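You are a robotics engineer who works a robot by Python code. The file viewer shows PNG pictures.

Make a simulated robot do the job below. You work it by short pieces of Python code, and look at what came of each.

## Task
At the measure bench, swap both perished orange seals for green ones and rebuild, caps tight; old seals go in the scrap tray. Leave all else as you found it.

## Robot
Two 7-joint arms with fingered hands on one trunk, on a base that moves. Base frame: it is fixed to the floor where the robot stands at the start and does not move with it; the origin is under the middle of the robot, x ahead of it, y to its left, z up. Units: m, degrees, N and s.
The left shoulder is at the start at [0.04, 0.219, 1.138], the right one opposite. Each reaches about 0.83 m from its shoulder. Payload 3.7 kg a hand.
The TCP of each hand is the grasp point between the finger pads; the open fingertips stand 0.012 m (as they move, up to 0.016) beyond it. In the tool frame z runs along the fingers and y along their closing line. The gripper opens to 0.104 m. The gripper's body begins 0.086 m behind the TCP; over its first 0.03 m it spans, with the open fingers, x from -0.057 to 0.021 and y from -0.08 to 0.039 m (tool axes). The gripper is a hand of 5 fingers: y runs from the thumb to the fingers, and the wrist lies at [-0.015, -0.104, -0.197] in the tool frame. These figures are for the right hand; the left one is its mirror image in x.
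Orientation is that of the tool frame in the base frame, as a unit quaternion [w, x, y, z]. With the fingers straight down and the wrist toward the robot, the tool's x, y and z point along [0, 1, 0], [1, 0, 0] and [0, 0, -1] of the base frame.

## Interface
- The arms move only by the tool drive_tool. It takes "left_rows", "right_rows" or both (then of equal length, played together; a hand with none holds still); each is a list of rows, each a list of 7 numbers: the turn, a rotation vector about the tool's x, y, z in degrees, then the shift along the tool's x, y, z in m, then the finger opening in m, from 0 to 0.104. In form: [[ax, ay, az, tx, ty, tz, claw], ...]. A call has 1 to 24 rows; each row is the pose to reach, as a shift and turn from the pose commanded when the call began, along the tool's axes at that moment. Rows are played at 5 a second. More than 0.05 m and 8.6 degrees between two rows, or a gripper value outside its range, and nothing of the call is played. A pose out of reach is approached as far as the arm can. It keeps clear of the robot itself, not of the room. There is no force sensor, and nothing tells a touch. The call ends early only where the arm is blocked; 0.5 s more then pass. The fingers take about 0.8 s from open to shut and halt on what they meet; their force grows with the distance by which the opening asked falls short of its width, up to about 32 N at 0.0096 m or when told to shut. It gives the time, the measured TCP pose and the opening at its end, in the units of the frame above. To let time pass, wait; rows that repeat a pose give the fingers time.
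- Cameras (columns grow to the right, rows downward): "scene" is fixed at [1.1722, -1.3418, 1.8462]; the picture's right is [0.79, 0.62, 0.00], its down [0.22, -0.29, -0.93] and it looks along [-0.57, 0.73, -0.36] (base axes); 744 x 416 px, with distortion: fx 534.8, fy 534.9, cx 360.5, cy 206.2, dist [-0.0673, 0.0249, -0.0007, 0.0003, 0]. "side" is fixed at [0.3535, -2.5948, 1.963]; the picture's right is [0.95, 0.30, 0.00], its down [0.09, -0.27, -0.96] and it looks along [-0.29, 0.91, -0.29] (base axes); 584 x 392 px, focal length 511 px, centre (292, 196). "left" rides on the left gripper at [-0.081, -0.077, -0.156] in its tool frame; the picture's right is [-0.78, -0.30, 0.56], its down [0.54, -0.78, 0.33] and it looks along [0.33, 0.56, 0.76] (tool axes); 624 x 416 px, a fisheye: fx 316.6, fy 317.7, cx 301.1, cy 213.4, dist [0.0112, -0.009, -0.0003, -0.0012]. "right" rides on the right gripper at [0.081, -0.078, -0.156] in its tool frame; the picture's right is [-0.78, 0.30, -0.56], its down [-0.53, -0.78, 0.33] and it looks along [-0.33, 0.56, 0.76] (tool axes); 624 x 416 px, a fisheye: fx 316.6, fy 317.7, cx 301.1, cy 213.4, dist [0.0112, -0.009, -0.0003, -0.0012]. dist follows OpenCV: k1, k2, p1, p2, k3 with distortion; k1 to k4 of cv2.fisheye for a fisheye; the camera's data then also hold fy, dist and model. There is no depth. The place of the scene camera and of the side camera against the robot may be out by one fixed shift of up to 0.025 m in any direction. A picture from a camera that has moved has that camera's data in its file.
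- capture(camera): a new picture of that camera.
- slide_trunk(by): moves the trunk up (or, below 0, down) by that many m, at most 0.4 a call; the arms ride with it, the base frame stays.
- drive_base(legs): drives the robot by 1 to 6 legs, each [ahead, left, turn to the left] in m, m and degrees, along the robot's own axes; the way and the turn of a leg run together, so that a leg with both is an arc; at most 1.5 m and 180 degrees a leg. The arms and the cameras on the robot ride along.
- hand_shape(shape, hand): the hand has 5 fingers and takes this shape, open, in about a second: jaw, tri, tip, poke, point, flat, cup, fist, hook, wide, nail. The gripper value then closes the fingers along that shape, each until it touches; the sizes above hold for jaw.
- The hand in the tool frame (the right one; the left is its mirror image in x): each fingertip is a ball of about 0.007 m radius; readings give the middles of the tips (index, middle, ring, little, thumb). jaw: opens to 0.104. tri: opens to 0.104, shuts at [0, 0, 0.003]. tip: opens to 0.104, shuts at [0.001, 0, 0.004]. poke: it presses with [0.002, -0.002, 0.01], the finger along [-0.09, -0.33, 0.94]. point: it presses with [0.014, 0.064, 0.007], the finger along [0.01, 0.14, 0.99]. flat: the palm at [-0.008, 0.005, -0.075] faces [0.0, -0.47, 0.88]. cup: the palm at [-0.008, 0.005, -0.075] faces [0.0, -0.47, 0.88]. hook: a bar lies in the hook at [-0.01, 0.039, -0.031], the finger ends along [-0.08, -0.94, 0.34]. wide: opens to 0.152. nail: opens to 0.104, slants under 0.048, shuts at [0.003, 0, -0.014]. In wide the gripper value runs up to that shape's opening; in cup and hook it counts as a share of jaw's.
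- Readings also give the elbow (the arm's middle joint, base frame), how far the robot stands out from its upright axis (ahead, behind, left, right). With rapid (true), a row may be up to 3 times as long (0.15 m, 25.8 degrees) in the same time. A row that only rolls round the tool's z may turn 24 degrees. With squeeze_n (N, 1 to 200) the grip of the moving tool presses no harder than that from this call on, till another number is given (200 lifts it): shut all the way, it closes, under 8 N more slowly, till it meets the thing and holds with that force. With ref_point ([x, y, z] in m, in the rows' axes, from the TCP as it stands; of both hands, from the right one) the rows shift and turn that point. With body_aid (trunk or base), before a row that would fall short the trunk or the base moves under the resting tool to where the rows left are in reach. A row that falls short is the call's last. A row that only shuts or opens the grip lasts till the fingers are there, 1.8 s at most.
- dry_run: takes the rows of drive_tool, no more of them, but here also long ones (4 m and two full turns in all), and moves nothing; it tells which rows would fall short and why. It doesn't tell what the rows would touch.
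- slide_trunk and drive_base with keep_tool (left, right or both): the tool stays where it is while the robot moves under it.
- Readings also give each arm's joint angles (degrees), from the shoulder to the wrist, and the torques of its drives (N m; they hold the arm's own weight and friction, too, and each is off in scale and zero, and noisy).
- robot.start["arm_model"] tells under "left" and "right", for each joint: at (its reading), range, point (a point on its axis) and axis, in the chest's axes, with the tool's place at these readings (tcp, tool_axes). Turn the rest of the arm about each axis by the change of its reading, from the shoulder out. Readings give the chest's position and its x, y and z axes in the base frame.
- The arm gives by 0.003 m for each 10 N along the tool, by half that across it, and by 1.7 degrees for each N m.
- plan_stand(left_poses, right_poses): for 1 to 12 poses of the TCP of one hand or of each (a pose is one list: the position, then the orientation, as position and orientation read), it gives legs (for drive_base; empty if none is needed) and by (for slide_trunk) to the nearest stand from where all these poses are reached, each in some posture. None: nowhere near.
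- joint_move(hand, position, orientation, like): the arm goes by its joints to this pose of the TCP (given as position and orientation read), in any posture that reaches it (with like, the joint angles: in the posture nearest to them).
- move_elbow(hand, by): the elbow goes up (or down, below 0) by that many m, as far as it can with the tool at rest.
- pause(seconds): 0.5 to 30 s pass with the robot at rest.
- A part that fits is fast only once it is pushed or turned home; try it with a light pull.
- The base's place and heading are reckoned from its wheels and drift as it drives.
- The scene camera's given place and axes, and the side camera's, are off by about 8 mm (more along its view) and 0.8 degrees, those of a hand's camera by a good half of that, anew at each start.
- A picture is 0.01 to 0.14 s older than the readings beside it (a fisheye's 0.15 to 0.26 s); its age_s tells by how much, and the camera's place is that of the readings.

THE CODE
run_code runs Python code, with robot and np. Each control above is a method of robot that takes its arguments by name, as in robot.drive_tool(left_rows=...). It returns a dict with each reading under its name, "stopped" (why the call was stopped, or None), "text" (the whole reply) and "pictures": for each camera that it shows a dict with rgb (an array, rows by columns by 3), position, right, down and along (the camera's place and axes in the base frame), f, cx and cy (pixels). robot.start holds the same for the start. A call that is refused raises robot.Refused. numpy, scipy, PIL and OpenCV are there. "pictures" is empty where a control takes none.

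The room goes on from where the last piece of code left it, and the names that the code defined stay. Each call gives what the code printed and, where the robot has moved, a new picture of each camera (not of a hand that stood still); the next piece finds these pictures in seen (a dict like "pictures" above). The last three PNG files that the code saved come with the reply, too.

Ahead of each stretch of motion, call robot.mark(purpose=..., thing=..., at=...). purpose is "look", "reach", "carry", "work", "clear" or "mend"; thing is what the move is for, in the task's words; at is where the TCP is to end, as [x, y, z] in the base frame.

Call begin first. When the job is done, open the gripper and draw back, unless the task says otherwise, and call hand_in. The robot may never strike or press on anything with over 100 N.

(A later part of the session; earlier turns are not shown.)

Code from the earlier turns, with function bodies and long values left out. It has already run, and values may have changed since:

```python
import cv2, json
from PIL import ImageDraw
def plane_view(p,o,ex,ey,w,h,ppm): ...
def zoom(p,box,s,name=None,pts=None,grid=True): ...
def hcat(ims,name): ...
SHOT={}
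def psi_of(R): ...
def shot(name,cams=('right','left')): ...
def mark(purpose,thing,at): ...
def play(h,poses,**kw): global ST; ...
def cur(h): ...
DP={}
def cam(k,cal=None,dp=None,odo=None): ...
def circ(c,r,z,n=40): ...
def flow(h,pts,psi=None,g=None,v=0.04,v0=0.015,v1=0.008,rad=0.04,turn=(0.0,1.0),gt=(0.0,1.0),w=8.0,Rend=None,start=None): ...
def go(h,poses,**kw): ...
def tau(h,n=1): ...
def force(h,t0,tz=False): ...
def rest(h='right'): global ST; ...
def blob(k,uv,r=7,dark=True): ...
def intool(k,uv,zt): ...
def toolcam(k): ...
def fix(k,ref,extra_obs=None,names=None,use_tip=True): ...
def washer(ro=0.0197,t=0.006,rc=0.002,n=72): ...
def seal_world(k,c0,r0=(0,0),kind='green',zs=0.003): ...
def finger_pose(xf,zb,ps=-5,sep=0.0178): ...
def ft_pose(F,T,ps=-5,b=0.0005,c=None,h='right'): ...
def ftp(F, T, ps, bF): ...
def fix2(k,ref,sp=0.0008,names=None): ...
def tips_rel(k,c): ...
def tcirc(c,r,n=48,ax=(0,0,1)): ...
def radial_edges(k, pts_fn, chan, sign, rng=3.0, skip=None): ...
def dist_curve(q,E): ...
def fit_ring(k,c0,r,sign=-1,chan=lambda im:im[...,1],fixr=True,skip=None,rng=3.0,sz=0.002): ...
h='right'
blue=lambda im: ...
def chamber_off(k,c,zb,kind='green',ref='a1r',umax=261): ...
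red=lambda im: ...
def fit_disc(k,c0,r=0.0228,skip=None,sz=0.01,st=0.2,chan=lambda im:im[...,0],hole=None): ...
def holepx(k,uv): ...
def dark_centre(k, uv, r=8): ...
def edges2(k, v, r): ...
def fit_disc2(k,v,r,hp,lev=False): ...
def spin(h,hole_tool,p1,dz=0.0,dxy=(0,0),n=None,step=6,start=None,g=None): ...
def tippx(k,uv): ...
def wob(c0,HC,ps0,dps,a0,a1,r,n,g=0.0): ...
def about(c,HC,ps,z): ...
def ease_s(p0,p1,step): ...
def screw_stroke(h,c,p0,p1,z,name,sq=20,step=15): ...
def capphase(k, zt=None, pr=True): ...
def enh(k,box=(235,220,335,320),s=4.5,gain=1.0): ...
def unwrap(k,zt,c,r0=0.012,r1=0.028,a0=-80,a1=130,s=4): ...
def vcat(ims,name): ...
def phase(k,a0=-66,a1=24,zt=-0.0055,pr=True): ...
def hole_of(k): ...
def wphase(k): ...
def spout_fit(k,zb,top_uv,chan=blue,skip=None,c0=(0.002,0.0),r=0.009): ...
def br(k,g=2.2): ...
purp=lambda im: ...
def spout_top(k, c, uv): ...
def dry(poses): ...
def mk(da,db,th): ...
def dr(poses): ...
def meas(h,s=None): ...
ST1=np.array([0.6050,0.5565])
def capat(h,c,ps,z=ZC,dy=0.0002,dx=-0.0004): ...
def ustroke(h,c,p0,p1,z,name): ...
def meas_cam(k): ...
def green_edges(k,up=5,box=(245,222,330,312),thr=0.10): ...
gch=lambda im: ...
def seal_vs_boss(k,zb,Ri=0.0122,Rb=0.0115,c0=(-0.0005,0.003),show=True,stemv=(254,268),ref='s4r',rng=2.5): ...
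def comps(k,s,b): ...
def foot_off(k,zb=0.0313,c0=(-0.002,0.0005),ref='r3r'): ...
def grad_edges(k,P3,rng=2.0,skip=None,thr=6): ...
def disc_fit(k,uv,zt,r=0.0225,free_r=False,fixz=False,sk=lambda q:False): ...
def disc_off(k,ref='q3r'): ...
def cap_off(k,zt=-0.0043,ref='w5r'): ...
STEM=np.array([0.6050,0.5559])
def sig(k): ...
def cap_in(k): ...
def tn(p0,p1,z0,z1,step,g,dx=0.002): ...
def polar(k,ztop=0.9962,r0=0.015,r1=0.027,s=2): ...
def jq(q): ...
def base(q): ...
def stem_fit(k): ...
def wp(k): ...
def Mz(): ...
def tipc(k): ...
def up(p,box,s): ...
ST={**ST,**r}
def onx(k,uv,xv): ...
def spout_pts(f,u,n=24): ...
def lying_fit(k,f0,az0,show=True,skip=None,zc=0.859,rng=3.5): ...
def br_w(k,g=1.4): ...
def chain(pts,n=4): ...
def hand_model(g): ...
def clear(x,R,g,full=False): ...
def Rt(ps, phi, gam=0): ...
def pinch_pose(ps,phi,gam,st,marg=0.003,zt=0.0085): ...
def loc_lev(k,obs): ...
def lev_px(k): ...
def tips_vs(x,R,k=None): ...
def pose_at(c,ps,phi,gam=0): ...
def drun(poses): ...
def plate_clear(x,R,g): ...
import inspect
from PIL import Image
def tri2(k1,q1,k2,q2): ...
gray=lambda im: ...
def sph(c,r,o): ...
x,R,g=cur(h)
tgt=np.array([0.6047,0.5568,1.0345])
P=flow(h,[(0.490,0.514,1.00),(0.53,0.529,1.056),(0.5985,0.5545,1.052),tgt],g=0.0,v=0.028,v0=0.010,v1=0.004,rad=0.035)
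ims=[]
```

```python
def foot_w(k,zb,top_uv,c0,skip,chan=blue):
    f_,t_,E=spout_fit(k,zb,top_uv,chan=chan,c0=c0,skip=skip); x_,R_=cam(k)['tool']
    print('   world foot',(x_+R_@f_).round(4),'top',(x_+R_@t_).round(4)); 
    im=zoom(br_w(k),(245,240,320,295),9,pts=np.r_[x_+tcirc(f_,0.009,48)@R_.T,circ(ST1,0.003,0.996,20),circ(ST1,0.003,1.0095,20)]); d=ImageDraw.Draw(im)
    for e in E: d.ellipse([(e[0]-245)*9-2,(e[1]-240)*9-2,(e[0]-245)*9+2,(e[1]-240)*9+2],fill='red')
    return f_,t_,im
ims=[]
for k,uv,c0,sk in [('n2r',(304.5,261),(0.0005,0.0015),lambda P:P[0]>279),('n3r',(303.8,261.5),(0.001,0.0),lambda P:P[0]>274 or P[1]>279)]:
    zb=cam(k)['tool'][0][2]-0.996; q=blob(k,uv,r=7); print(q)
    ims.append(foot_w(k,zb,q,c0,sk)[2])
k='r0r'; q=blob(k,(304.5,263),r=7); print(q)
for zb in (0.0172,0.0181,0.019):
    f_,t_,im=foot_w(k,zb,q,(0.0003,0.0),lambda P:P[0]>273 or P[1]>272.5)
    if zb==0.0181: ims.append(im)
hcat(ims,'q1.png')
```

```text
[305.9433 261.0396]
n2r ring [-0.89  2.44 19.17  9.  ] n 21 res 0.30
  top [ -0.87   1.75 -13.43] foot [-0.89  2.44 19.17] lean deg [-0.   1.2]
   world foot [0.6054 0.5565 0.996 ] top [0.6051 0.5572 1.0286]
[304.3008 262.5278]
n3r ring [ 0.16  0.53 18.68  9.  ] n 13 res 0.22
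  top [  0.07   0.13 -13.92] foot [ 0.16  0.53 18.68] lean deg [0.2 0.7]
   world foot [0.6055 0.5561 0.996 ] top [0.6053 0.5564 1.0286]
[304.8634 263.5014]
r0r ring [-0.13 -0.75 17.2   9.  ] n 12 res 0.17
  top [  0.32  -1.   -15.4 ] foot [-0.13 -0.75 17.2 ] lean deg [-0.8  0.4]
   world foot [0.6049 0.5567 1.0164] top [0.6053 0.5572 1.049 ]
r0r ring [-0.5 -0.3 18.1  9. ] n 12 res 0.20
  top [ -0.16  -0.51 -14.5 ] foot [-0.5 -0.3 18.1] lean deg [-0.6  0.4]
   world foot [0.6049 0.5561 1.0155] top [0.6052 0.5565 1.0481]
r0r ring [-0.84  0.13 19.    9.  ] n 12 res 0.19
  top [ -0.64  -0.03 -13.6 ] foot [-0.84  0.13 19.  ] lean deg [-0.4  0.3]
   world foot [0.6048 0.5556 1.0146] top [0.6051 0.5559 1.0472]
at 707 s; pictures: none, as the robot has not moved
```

```python
x,R,g=cur(h); t0=tau(h)
d=np.array([0.0002,0.0002,-0.0045])
P=[(x+d*f,R,0.0) for f in (0.3,0.6,0.85,1.0)]
mark('carry','spout',P[-1][0]); play(h,P); rest()
print(force(h,t0),ST['right_fingertips'][0],ST['right_fingertips'][4])
shot('r1',[h]); fix2('r1r','x6r')
k='r1r'; q=blob(k,(304.5,263),r=7); print(q)
FOOT=np.array([-0.0005,-0.0003,0.0181]); x_,R_=cam(k)['tool']; print('foot',x_+R_@FOOT)
f_,t_,im=foot_w(k,0.0181,q,(-0.0005,-0.0003),lambda P:P[0]>273 or P[1]>272.5)
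hcat([ims[2],im],'q2.png')
```

```text
right t 708.4 stopped None meas [0.6056 0.5555 1.0298] psi -55.0 d(mm) [ 0.7 -1.5 -0.2] dR [-0.15  0.21  0.02] gap 0.0178
  q [118.2, 0.5, -117.1, 70.1, -80.8, 103.0, -48.2] tau [13.82, 2.33, 2.74, -2.37, -0.76, 0.64, -0.02] chest z 1.1368
right t 708.9 stopped None meas [0.6054 0.5556 1.0302] psi -55.0 d(mm) [ 0.5 -1.4  0.2] dR [-0.15  0.21  0.02] gap 0.0178
  q [118.2, 0.5, -117.1, 70.1, -80.7, 103.0, -48.2] tau [13.52, 2.41, 2.64, -2.18, -0.87, 0.53, 0.02] chest z 1.1368
[ 0.39 -0.36 -0.1 ] [0.0002, 0.0144, 0.0029] [0.0006, -0.0137, 0.0019]
r1r 12 true [0.605  0.5563 1.0297] true-cmd [ 0.1 -0.7 -0.3]
[304.7846 263.6922]
foot [0.6043 0.5562 1.0116]
r1r ring [-0.22 -0.65 18.1   9.  ] n 14 res 0.19
  top [ -0.15  -0.64 -14.5 ] foot [-0.22 -0.65 18.1 ] lean deg [-0.1 -0. ]
   world foot [0.6043 0.5567 1.0116] top [0.6046 0.5568 1.0442]
at 709 s; pictures: scene, right, side, q2.png
```

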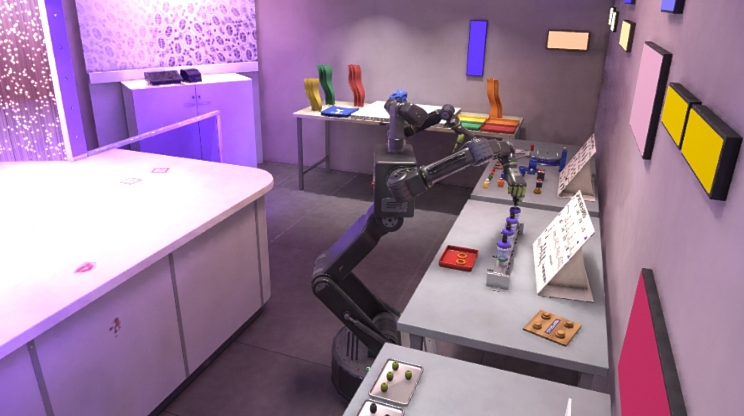

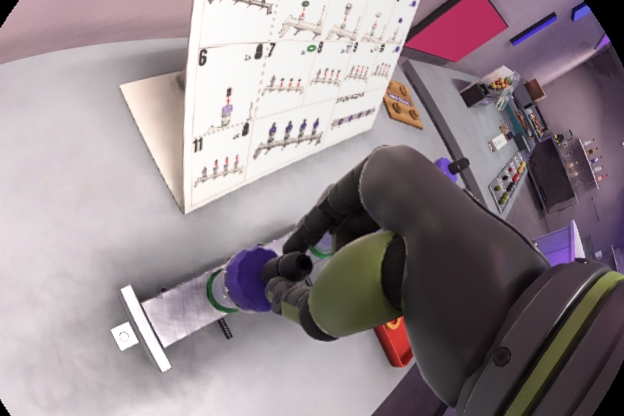

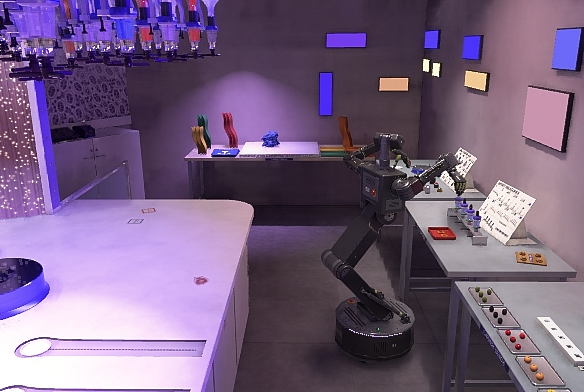

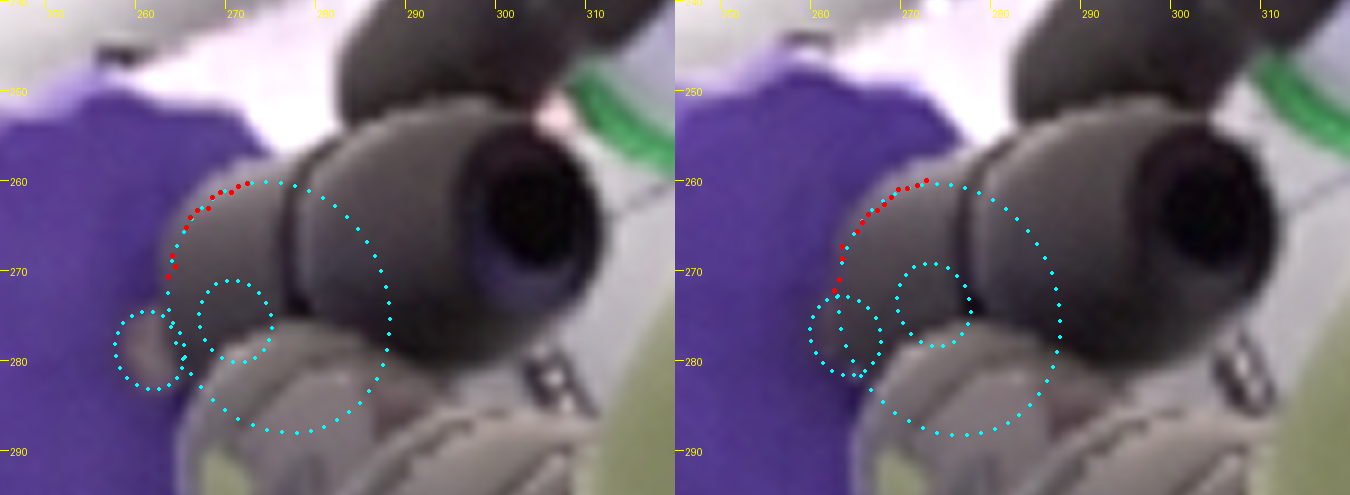

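```python
x,R,g=cur(h); t0=tau(h)
P=[(x+d,R,0.0) for d in np.array([[0.0005,0,-0.0008],[0.0006,0,-0.0018],[0.0006,0,-0.0028],[0.0006,0,-0.0038]])]
mark('work','spout',P[-1][0]); play(h,P); rest()
print(force(h,t0),ST['right_fingertips'][0],ST['right_fingertips'][4])
shot('r2',[h]); fix2('r2r','x6r')
k='r2r'; q=blob(k,(304.5,263),r=7); print(q)
x_,R_=cam(k)['tool']; print('top',x_+R_@intool(k,q,-0.0145))
hcat([zoom(br_w('r1r'),(245,240,320,295),9),zoom(br_w('r2r'),(245,240,320,295),9)],'q2.png')
```

```text
right t 710.0 stopped None meas [0.6052 0.5578 1.0282] psi -55.0 d(mm) [-0.3  0.8  2. ] dR [-0.02  0.11  0.02] gap 0.0178
  q [117.9, 0.3, -117.1, 70.0, -80.9, 102.8, -47.9] tau [12.64, 3.04, 2.49, -1.63, -0.3, 0.46, 0.0] chest z 1.1368
right t 710.5 stopped None meas [0.6051 0.5577 1.0281] psi -55.0 d(mm) [-0.4  0.7  1.9] dR [-0.15  0.21  0.02] gap 0.0186
  q [117.9, 0.3, -117.1, 70.0, -80.9, 102.8, -48.0] tau [12.15, 2.65, 2.34, -1.79, -0.38, 0.48, -0.02] chest z 1.1368
[0.55 0.4  2.46] [0.0013, 0.0141, 0.0028] [0.0006, -0.0137, 0.0019]
r2r 12 true [0.6047 0.5578 1.0277] true-cmd [-0.8  0.8  1.5]
[305.0461 263.7551]
top [0.6042 0.5581 1.0422]
at 710 s; pictures: scene, side, q2.png
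```

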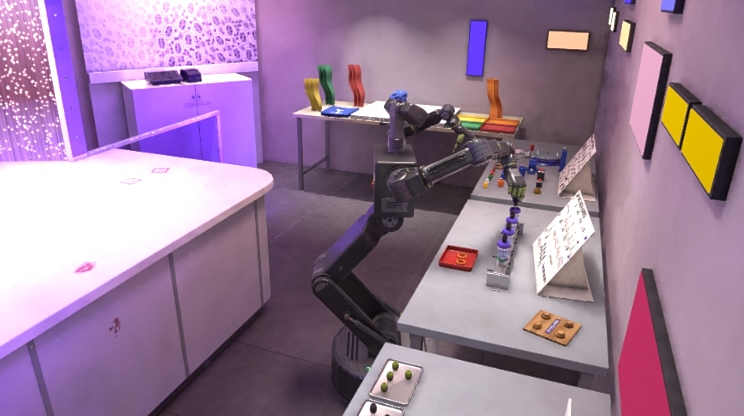

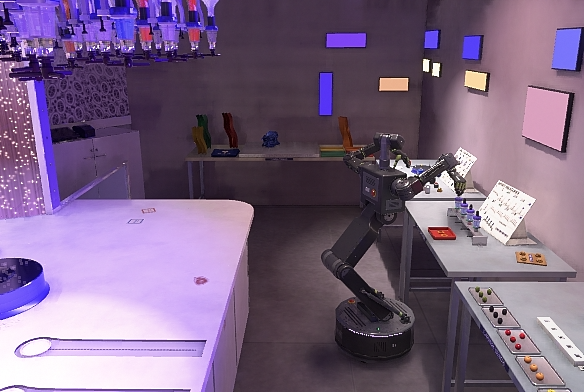

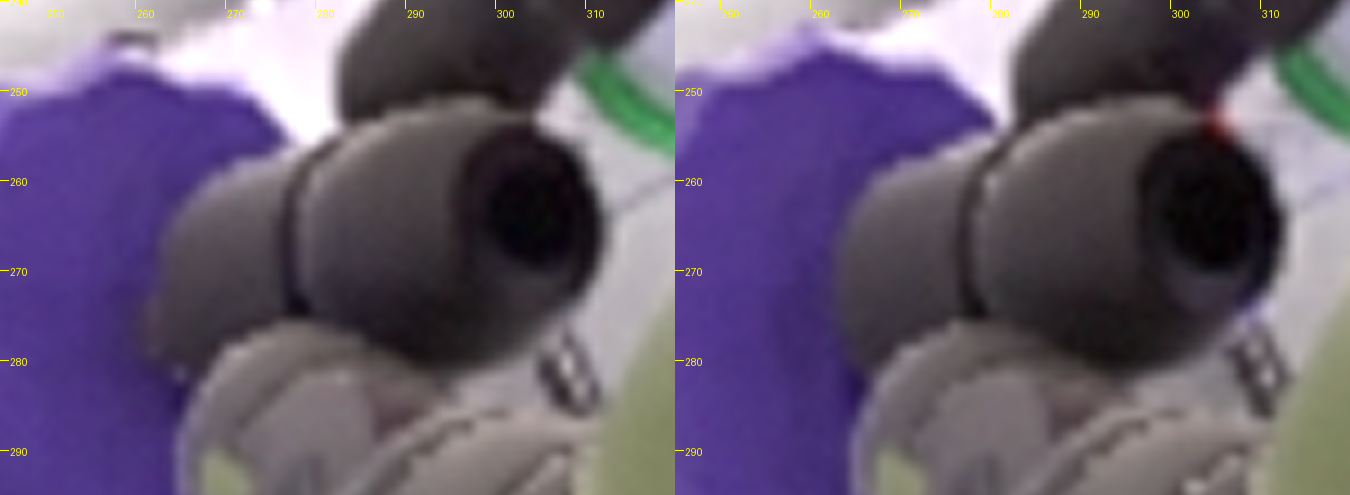

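```python
x,R,g=cur(h)
d=np.array([0.0011,-0.0016,0.0002])
P=[(x+d*f,R,0.0) for f in (0.25,0.5,0.75,1.0,1.0)]
mark('work','spout',P[-1][0]); play(h,P); rest()
print(force(h,t0),ST['right_fingertips'][0],ST['right_fingertips'][4])
def look(nm,prev):
    shot(nm,[h]); k=nm+'r'; fix2(k,'x6r'); q=blob(k,(304.5,263),r=7); x_,R_=cam(k)['tool']; print('hole px',q.round(2),'top',(x_+R_@intool(k,q,-0.0145)).round(4))
    hcat([zoom(br_w(prev+'r'),(245,240,320,295),9),zoom(br_w(k),(245,240,320,295),9)],'q2.png')
look('r3','r2')
```

```text
right t 711.5 stopped None meas [0.6039 0.5547 1.0264] psi -55.0 d(mm) [-2.7 -0.7  0. ] dR [-0.15  0.21  0.02] gap 0.0192
  q [117.9, 0.9, -117.2, 70.8, -81.0, 102.6, -47.7] tau [13.2, 3.61, 2.4, -2.07, -1.01, 0.63, 0.02] chest z 1.1368
right t 712.0 stopped None meas [0.604  0.5545 1.0264] psi -55.0 d(mm) [-2.6 -0.9  0. ] dR [-0.15  0.21  0.02] gap 0.0192
  q [117.9, 0.9, -117.2, 70.8, -81.0, 102.6, -47.7] tau [13.45, 3.6, 2.39, -2.23, -0.99, 0.72, 0.02] chest z 1.1368
[-0.5   1.16 -0.07] [0.0007, 0.0144, 0.0024] [0.0006, -0.0137, 0.0019]
r3r 12 true [0.6046 0.5552 1.0259] true-cmd [-2.  -0.2 -0.5]
hole px [307.11 261.7 ] top [0.6044 0.5535 1.0404]
at 712 s; pictures: scene, side, q2.png
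```

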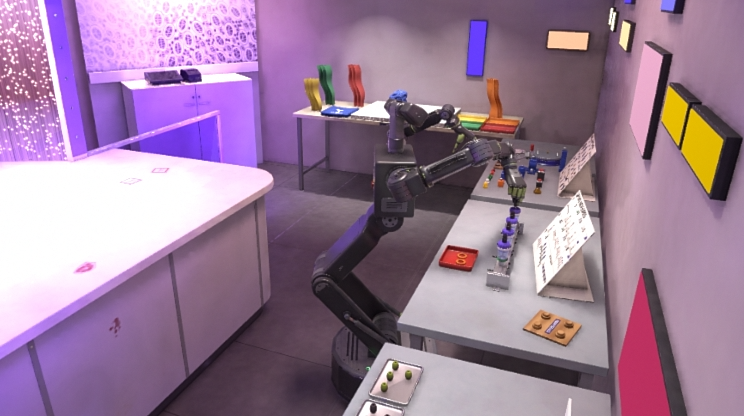

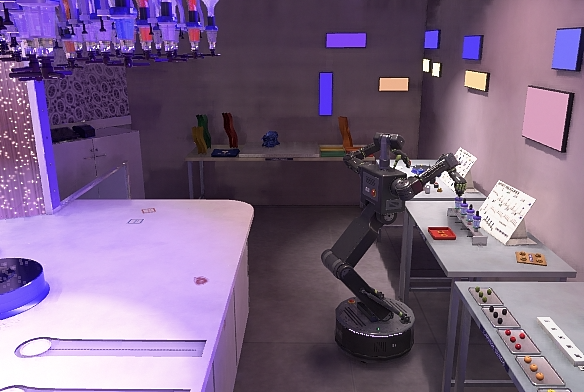

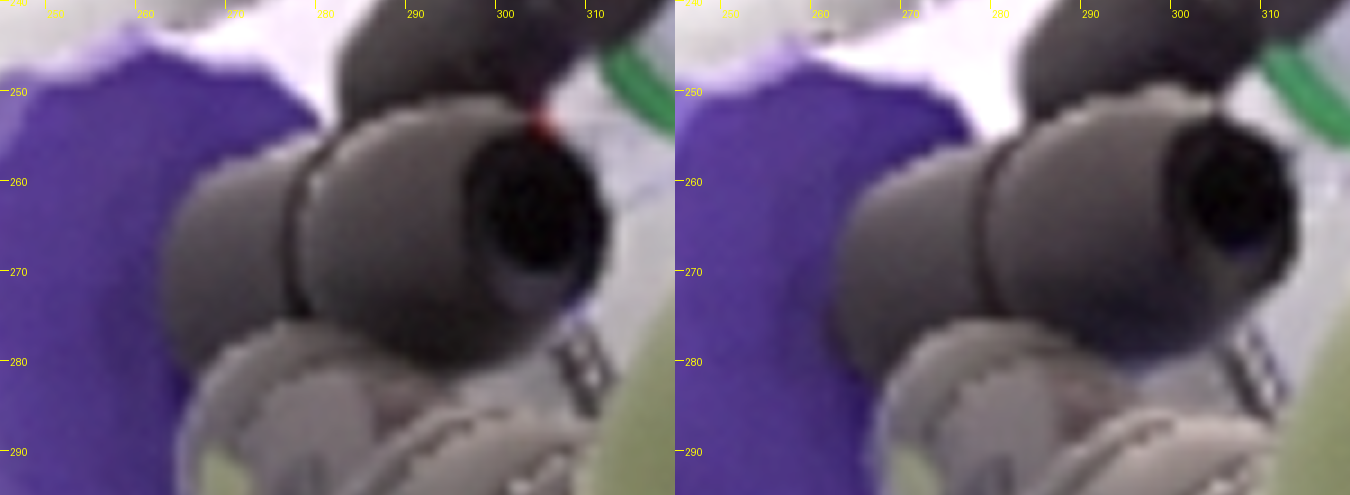

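```python
def capview(k,w=0.064,ppm=10000,z=0.996):
    return plane_view(cam(k),np.array([ST1[0]+w/2,ST1[1]+w/2,z]),[0,-1,0],[-1,0,0],w,w,ppm)
ims=[]
for k in ('x6r','r0r','r2r','r3r'):
    im=Image.fromarray(np.clip(capview(k,ppm=7500).astype(float)*1.5,0,255).astype(np.uint8)); d=ImageDraw.Draw(im); c=240
    for r in (0.003,0.0225): d.ellipse([c-r*7500,c-r*7500,c+r*7500,c+r*7500],outline='yellow')
    ims.append(im)
hcat(ims,'q3.png')
```

```text
at 712 s; pictures: q3.png
```

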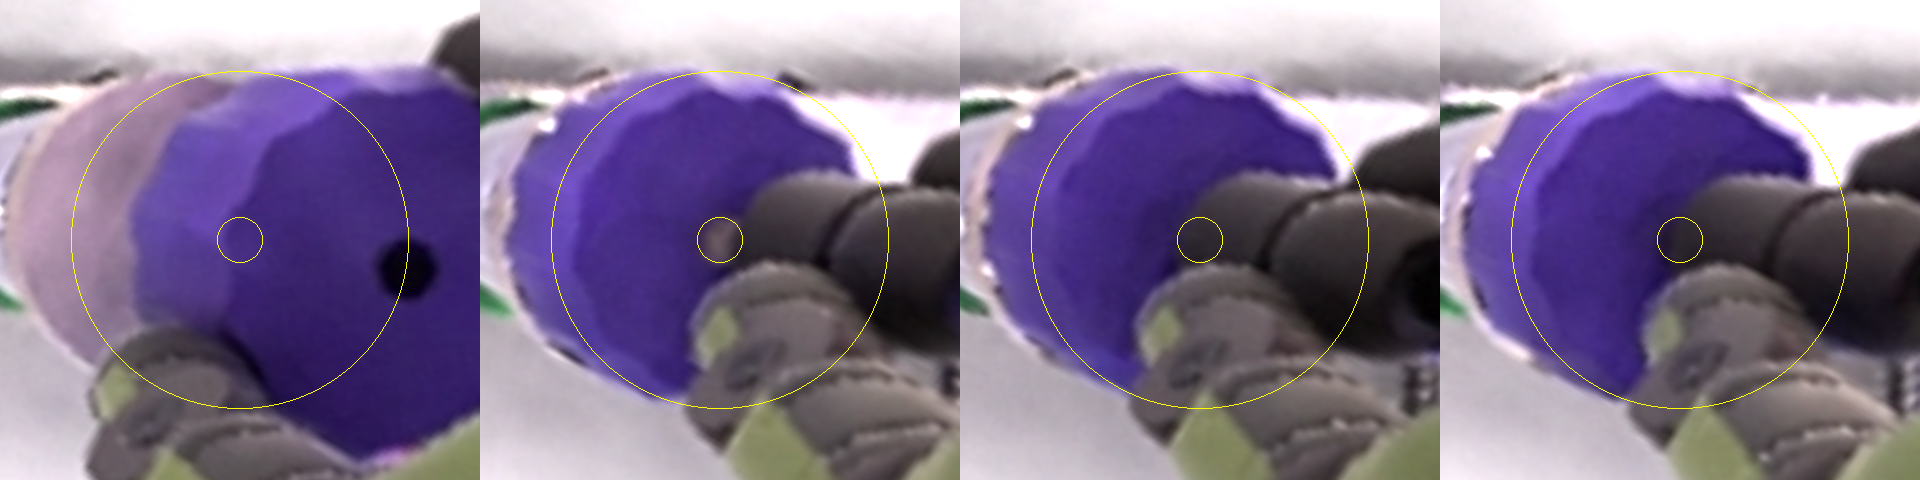

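```python
def capshift(k,ref='r0r'):
    A=cv2.cvtColor(capview(ref),cv2.COLOR_RGB2GRAY).astype(np.float32); B=cv2.cvtColor(capview(k),cv2.COLOR_RGB2GRAY).astype(np.float32)
    hp=lambda I:cv2.GaussianBlur(I,(0,0),4)-cv2.GaussianBlur(I,(0,0),25)
    A,B=hp(np.log(A+10)),hp(np.log(B+10)); u,v=np.meshgrid(np.arange(640),np.arange(640)); r=np.hypot(u-320,v-320); an=np.degrees(np.arctan2(-(v-320),u-320))%360
    m=(r>165)&(r<218)&(an>45)&(an<225); best=[]
    for du in range(-20,21):
        for dv in range(-20,21):
            b=B[v[m]+dv,u[m]+du]; best.append((np.corrcoef(A[m],b)[0,1],du,dv))
    c,du,dv=max(best); return np.array([-dv,-du])*1e-4,round(c,2)
def sil_fit(k,f0,u0,wz=0.0003):
    # pose of the held spout in the tool frame from the top hole, the top rim and the outline
    p=toolcam(k); G=SHOT[k]['rgb'].astype(float)@[0.3,0.59,0.11]
    return p,G
for k in ('r1r','r2r','r3r'):
    s,c=capshift(k); x_,R_=cam(k)['tool']; print(k,'cap appears shifted',(s*1000).round(1),c,'TCP rel. r0 frame',(x_[:2]-s).round(4),round(x_[2],4),'meas',SHOT[k]['meas'][0])
im=Image.fromarray(np.clip(capview('r0r',w=0.024,ppm=30000).astype(float)*2,0,255).astype(np.uint8)); d=ImageDraw.Draw(im); d.ellipse([360-90,360-90,360+90,360+90],outline='yellow'); im.save('q3.png')
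```

```text
r1r cap appears shifted [0.4 0.2] 0.96 TCP rel. r0 frame [0.6046 0.5561] 1.0297 meas [0.6054 0.5556 1.0302]
r2r cap appears shifted [0.4 0.1] 0.95 TCP rel. r0 frame [0.6043 0.5577] 1.0277 meas [0.6051 0.5577 1.0281]
r3r cap appears shifted [-0.1  0.4] 0.97 TCP rel. r0 frame [0.6047 0.5548] 1.0259 meas [0.604  0.5545 1.0264]
at 712 s; pictures: q3.png
```

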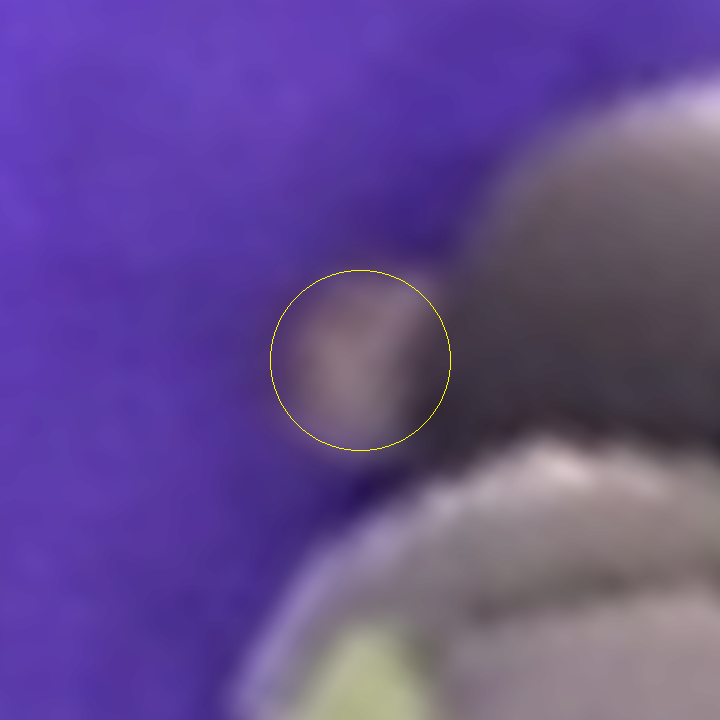

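```python
x,R,g=cur(h); HC=(-0.0002,-0.0004); c=x[:2]+R[:2,0]*HC[0]+R[:2,1]*HC[1]
c1=np.array([0.6052,0.5570])+R[:2,0]*HC[0]+R[:2,1]*HC[1]
P=[about(c+(c1-c)*f,HC,ps,z) for f,ps,z in [(0.4,-53,1.0263),(0.8,-51,1.0260),(1,-50,1.0256),(1,-52,1.0251),(1,-54,1.0247),(1,-55,1.0244)]]
mark('work','spout',P[-1][0]); play(h,P); rest()
print(force(h,t0),ST['right_fingertips'][0],ST['right_fingertips'][4])
look('r4','r3'); s,c_=capshift('r4r'); print('TCP r0 frame',cam('r4r')['tool'][0][:2]-s,c_)
```

```text
right t 713.7 stopped None meas [0.6047 0.5557 1.0258] psi -55.2 d(mm) [-0.5 -1.3  1.4] dR [ 0.08  0.24 -0.24] gap 0.0192
  q [117.6, 0.6, -117.1, 70.2, -81.1, 102.6, -47.7] tau [12.96, 2.98, 2.83, -2.26, -0.71, 0.47, 0.06] chest z 1.1368
right t 714.2 stopped None meas [0.6047 0.5557 1.0255] psi -55.1 d(mm) [-0.5 -1.3  1.1] dR [-0.26  0.19 -0.08] gap 0.0192
  q [117.6, 0.5, -117.2, 70.1, -81.2, 102.7, -47.8] tau [13.4, 2.64, 2.62, -2.11, -0.88, 0.52, 0.02] chest z 1.1368
[-0.08  0.08  0.22] [0.0007, 0.0144, 0.0024] [0.0002, -0.0126, 0.0027]
r4r 10 true [0.6055 0.5566 1.0249] true-cmd [ 0.3 -0.4  0.5]
hole px [305.88 261.85] top [0.6056 0.5558 1.0394]
TCP r0 frame [0.6054 0.5564] 0.97
at 714 s; pictures: scene, side, q2.png
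```

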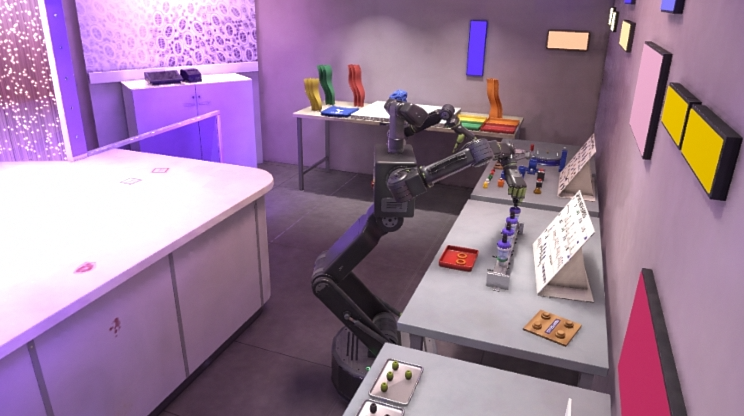

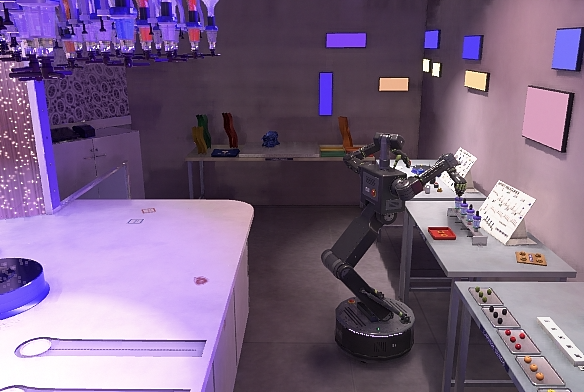

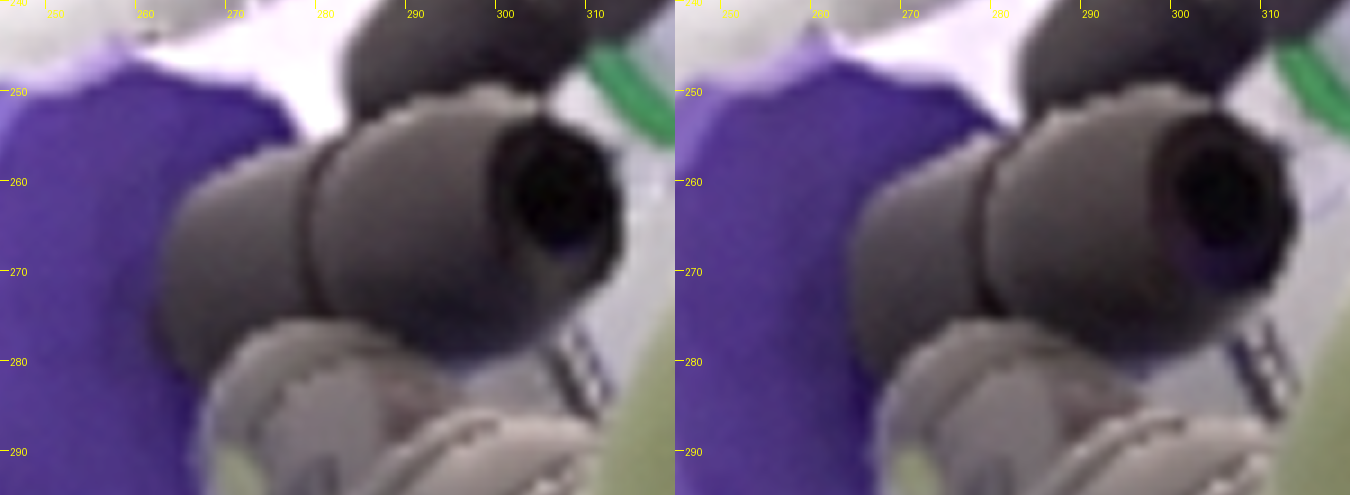

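```python
x,R,g=cur(h)
P=[about(c1+[-0.0001,-0.0001],HC,ps,z) for ps,z in [(-56,1.0234),(-57,1.0222),(-57,1.0210),(-56,1.0200),(-55,1.0194)]]
mark('work','spout',P[-1][0]); play(h,P); rest()
print(force(h,t0),ST['right_fingertips'][0],ST['right_fingertips'][4])
look('r5','r4'); s,c_=capshift('r5r'); print('TCP r0 frame',cam('r5r')['tool'][0][:2]-s,c_)
```

```text
right t 715.5 stopped None meas [0.6034 0.557  1.0195] psi -55.1 d(mm) [-1.7  0.1  0.1] dR [-0.03  0.23 -0.13] gap 0.0192
  q [117.2, 0.7, -117.2, 70.9, -81.3, 102.2, -46.9] tau [12.94, 2.78, 2.86, -1.99, -0.84, 0.41, -0.01] chest z 1.1368
right t 716.0 stopped None meas [0.6029 0.557  1.0192] psi -55.1 d(mm) [-2.2  0.1 -0.2] dR [-0.03  0.23 -0.13] gap 0.0192
  q [117.2, 0.7, -117.2, 71.1, -81.3, 102.3, -46.8] tau [13.64, 2.72, 3.03, -1.8, -0.38, 0.49, 0.04] chest z 1.1368
[ 1.06 -0.4  -0.16] [0.0007, 0.0144, 0.0024] [0.0013, -0.0125, 0.0027]
r5r 12 true [0.6041 0.5569 1.0193] true-cmd [-1.   0.  -0.1]
hole px [305.65 262.37] top [0.6041 0.5564 1.0338]
TCP r0 frame [0.6039 0.5566] 0.95
at 716 s; pictures: scene, right, side, q2.png
```

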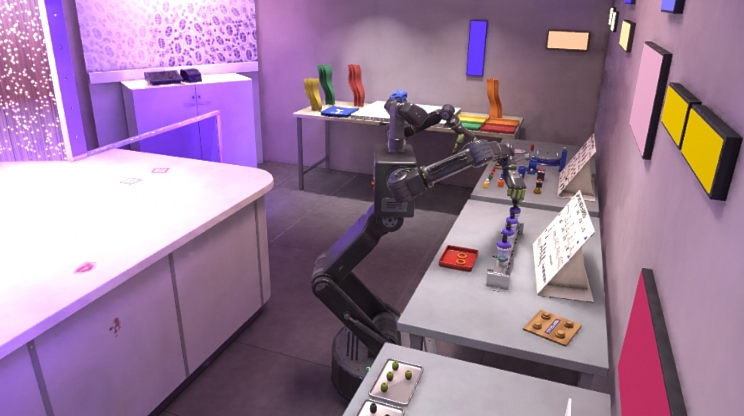

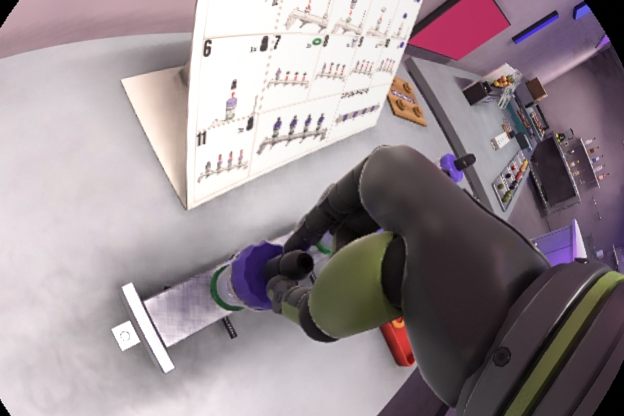

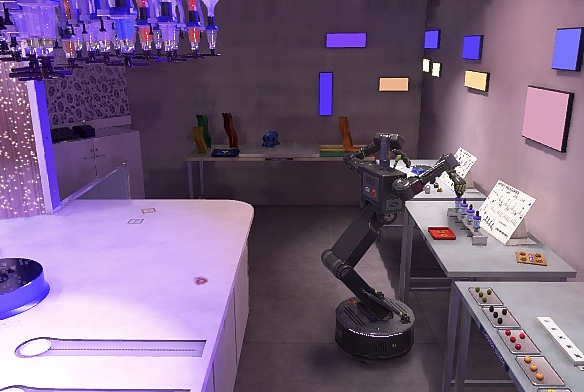

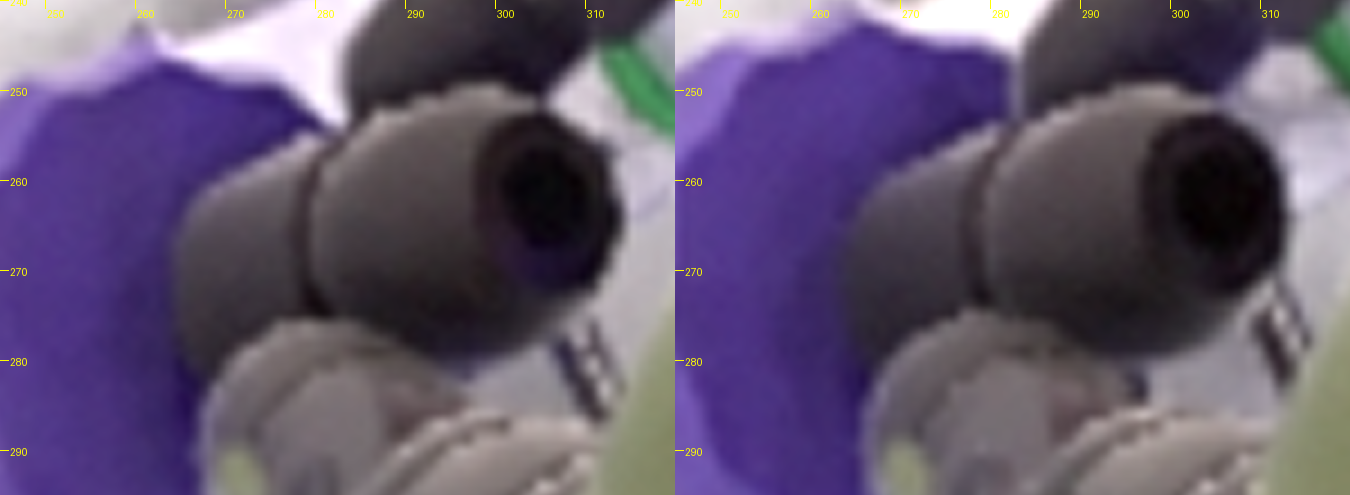

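```python
x,R,g=cur(h); t0=tau(h)
c2=c1+[0.0008,-0.0006]
P=[about(c1+(c2-c1)*f,HC,-55,z) for f,z in [(0.5,1.0182),(1,1.0165),(1,1.0145),(1,1.0125),(1,1.0105),(1,1.0088)]]
mark('work','spout',P[-1][0]); play(h,P,squeeze_n=18)
print(force(h,t0),ST['right_fingertips'][0],ST['right_fingertips'][4])
look('r6','r5'); spout_top('r6r',ST1,(305.5,262))
for k in ('n2r','n3r'): spout_top(k,ST1,(305,261.5))
```

```text
right t 717.3 stopped None meas [0.605  0.5563 1.0151] psi -55.1 d(mm) [-1.  -0.1  6.3] dR [ 0.    0.   -0.08] gap 0.0166
  q [116.5, 0.7, -117.5, 70.9, -81.9, 101.7, -46.6] tau [8.85, 1.45, 1.6, -1.29, 0.32, 0.0, -0.06] chest z 1.1386
[-0.52  0.08  8.79] [0.0008, 0.0132, 0.0032] [-0.0008, -0.0131, 0.0022]
r6r 12 true [0.6054 0.5567 1.0144] true-cmd [-0.6  0.3  5.6]
hole px [306.66 263.25] top [0.6046 0.5559 1.0289]
r6r hole px [306.7 263.3] top z 1.0298 miss mm 0.3
n2r hole px [305.9 261. ] top z 1.0277 miss mm 0.0
n3r hole px [304.3 262.5] top z 1.0286 miss mm 0.3
at 717 s; pictures: scene, right, side, q2.png
```

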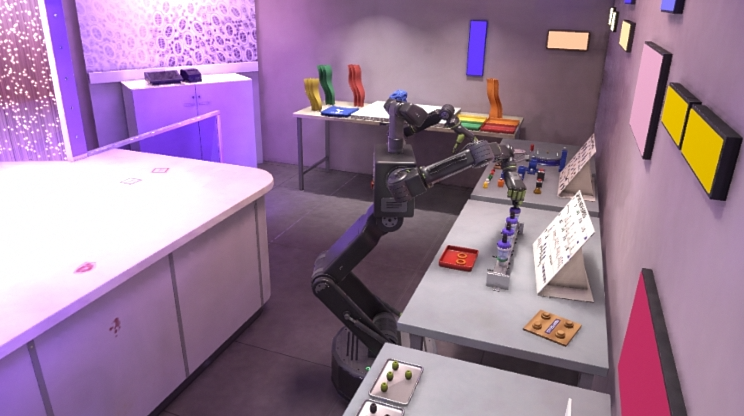

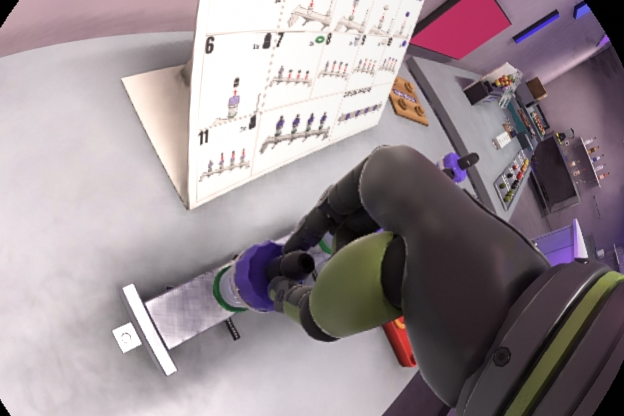

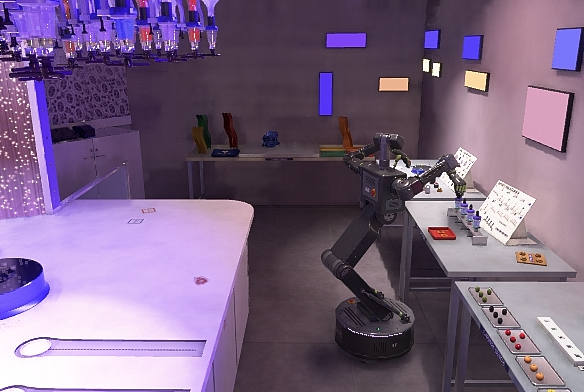

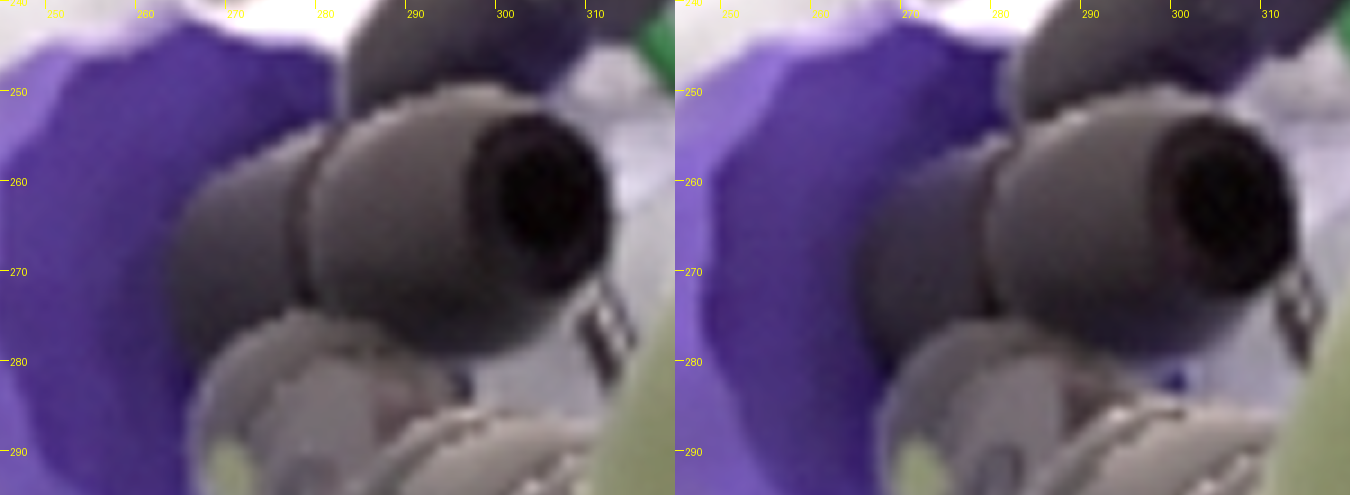

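```python
P=[about(c2,HC,-55,z) for z in (1.0072,1.0056,1.0042,1.0030)]
mark('work','spout',P[-1][0]); play(h,P)
print(force(h,t0),ST['right_fingertips'][0],ST['right_fingertips'][4])
look('r7','r6'); spout_top('r7r',ST1,(306.5,262.5))
```

```text
right t 718.3 stopped None meas [0.6041 0.5567 1.0143] psi -55.2 d(mm) [-1.9  0.3 11.3] dR [ 0.16 -0.32 -0.24] gap 0.0167
  q [116.3, 0.6, -117.5, 70.8, -82.1, 101.6, -46.4] tau [6.26, 2.04, 0.99, -0.25, 1.26, -0.45, -0.11] chest z 1.1373
[-0.04 -0.12 14.44] [0.0008, 0.0132, 0.0032] [-0.0008, -0.0131, 0.0022]
r7r 10 true [0.605  0.5573 1.0137] true-cmd [-1.   0.9 10.7]
hole px [307.9  263.07] top [0.6038 0.5556 1.0282]
r7r hole px [307.8 263. ] top z 1.0296 miss mm 1.0
at 718 s; pictures: scene, side, q2.png
```

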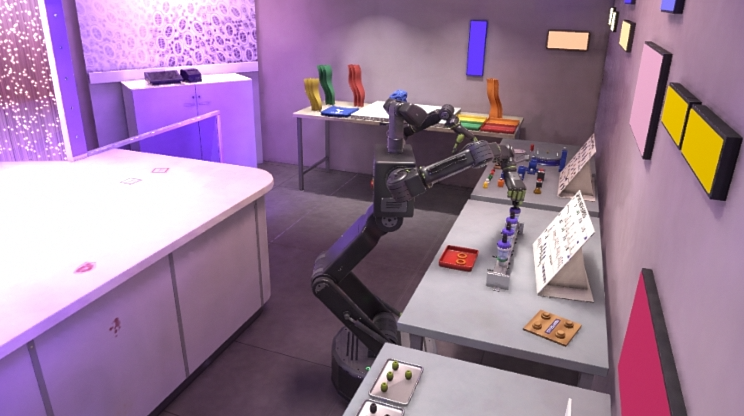

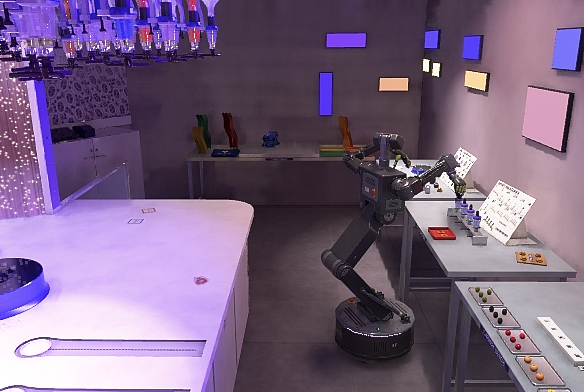

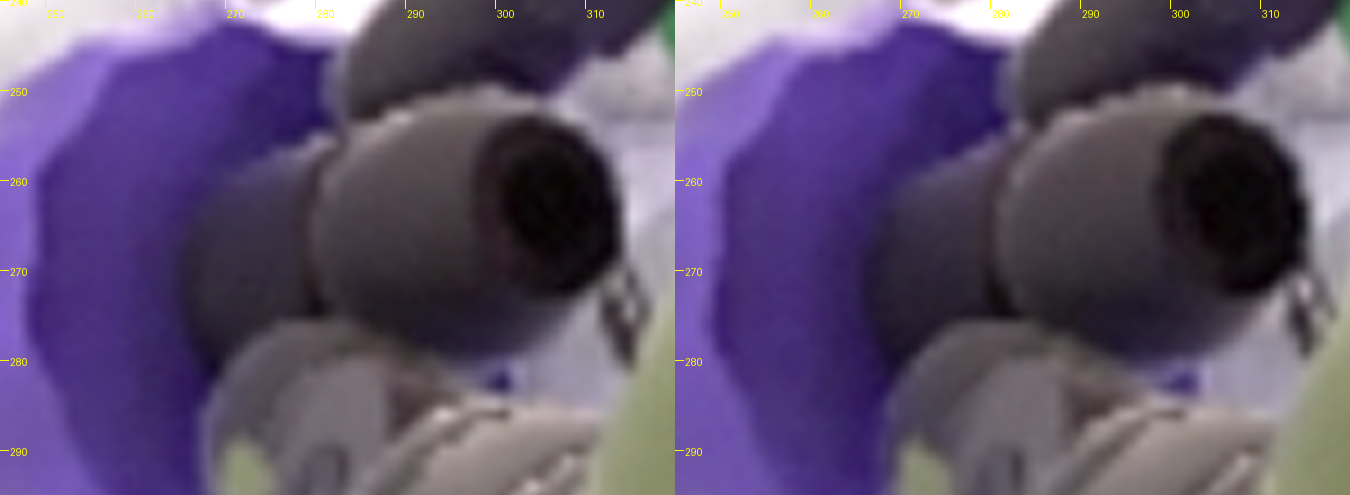

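```python
P=[about(c2+[-0.0004,0.0005],HC,-55,z) for z in (1.0060,1.0095,1.0125,1.0145)]
mark('work','spout',P[-1][0]); play(h,P)
print(force(h,t0),ST['right_fingertips'][0],ST['right_fingertips'][4])
look('r8','r7'); spout_top('r8r',ST1,(306.5,262.5))
print(capshift('r8r'),capshift('r7r'),capshift('r6r'))
hcat([zoom(br_w(k),(240,235,320,300),8) for k in ('n2r','n3r','r8r')],'q3.png')
```

```text
right t 719.3 stopped None meas [0.6051 0.5559 1.016 ] psi -55.1 d(mm) [-0.5 -1.   1.5] dR [-0.05  0.34 -0.08] gap 0.0162
  q [116.6, 0.7, -117.3, 70.8, -81.7, 102.0, -46.9] tau [13.36, 2.14, 2.66, -2.04, -0.68, 0.45, -0.01] chest z 1.1379
[-0.57  0.14  0.65] [0.0008, 0.0132, 0.0032] [-0.0008, -0.0131, 0.0022]
r8r 12 true [0.6054 0.5569 1.0152] true-cmd [-0.2 -0.   0.7]
hole px [305.92 262.9 ] top [0.605  0.5563 1.0297]
r8r hole px [306. 263.] top z 1.0300 miss mm 0.0
(array([0.0002, 0.0002]), np.float64(0.95)) (array([-0.0003,  0.0006]), np.float64(0.92)) (array([0.0003, 0.0001]), np.float64(0.92))
at 719 s; pictures: scene, side, q2.png, q3.png
```

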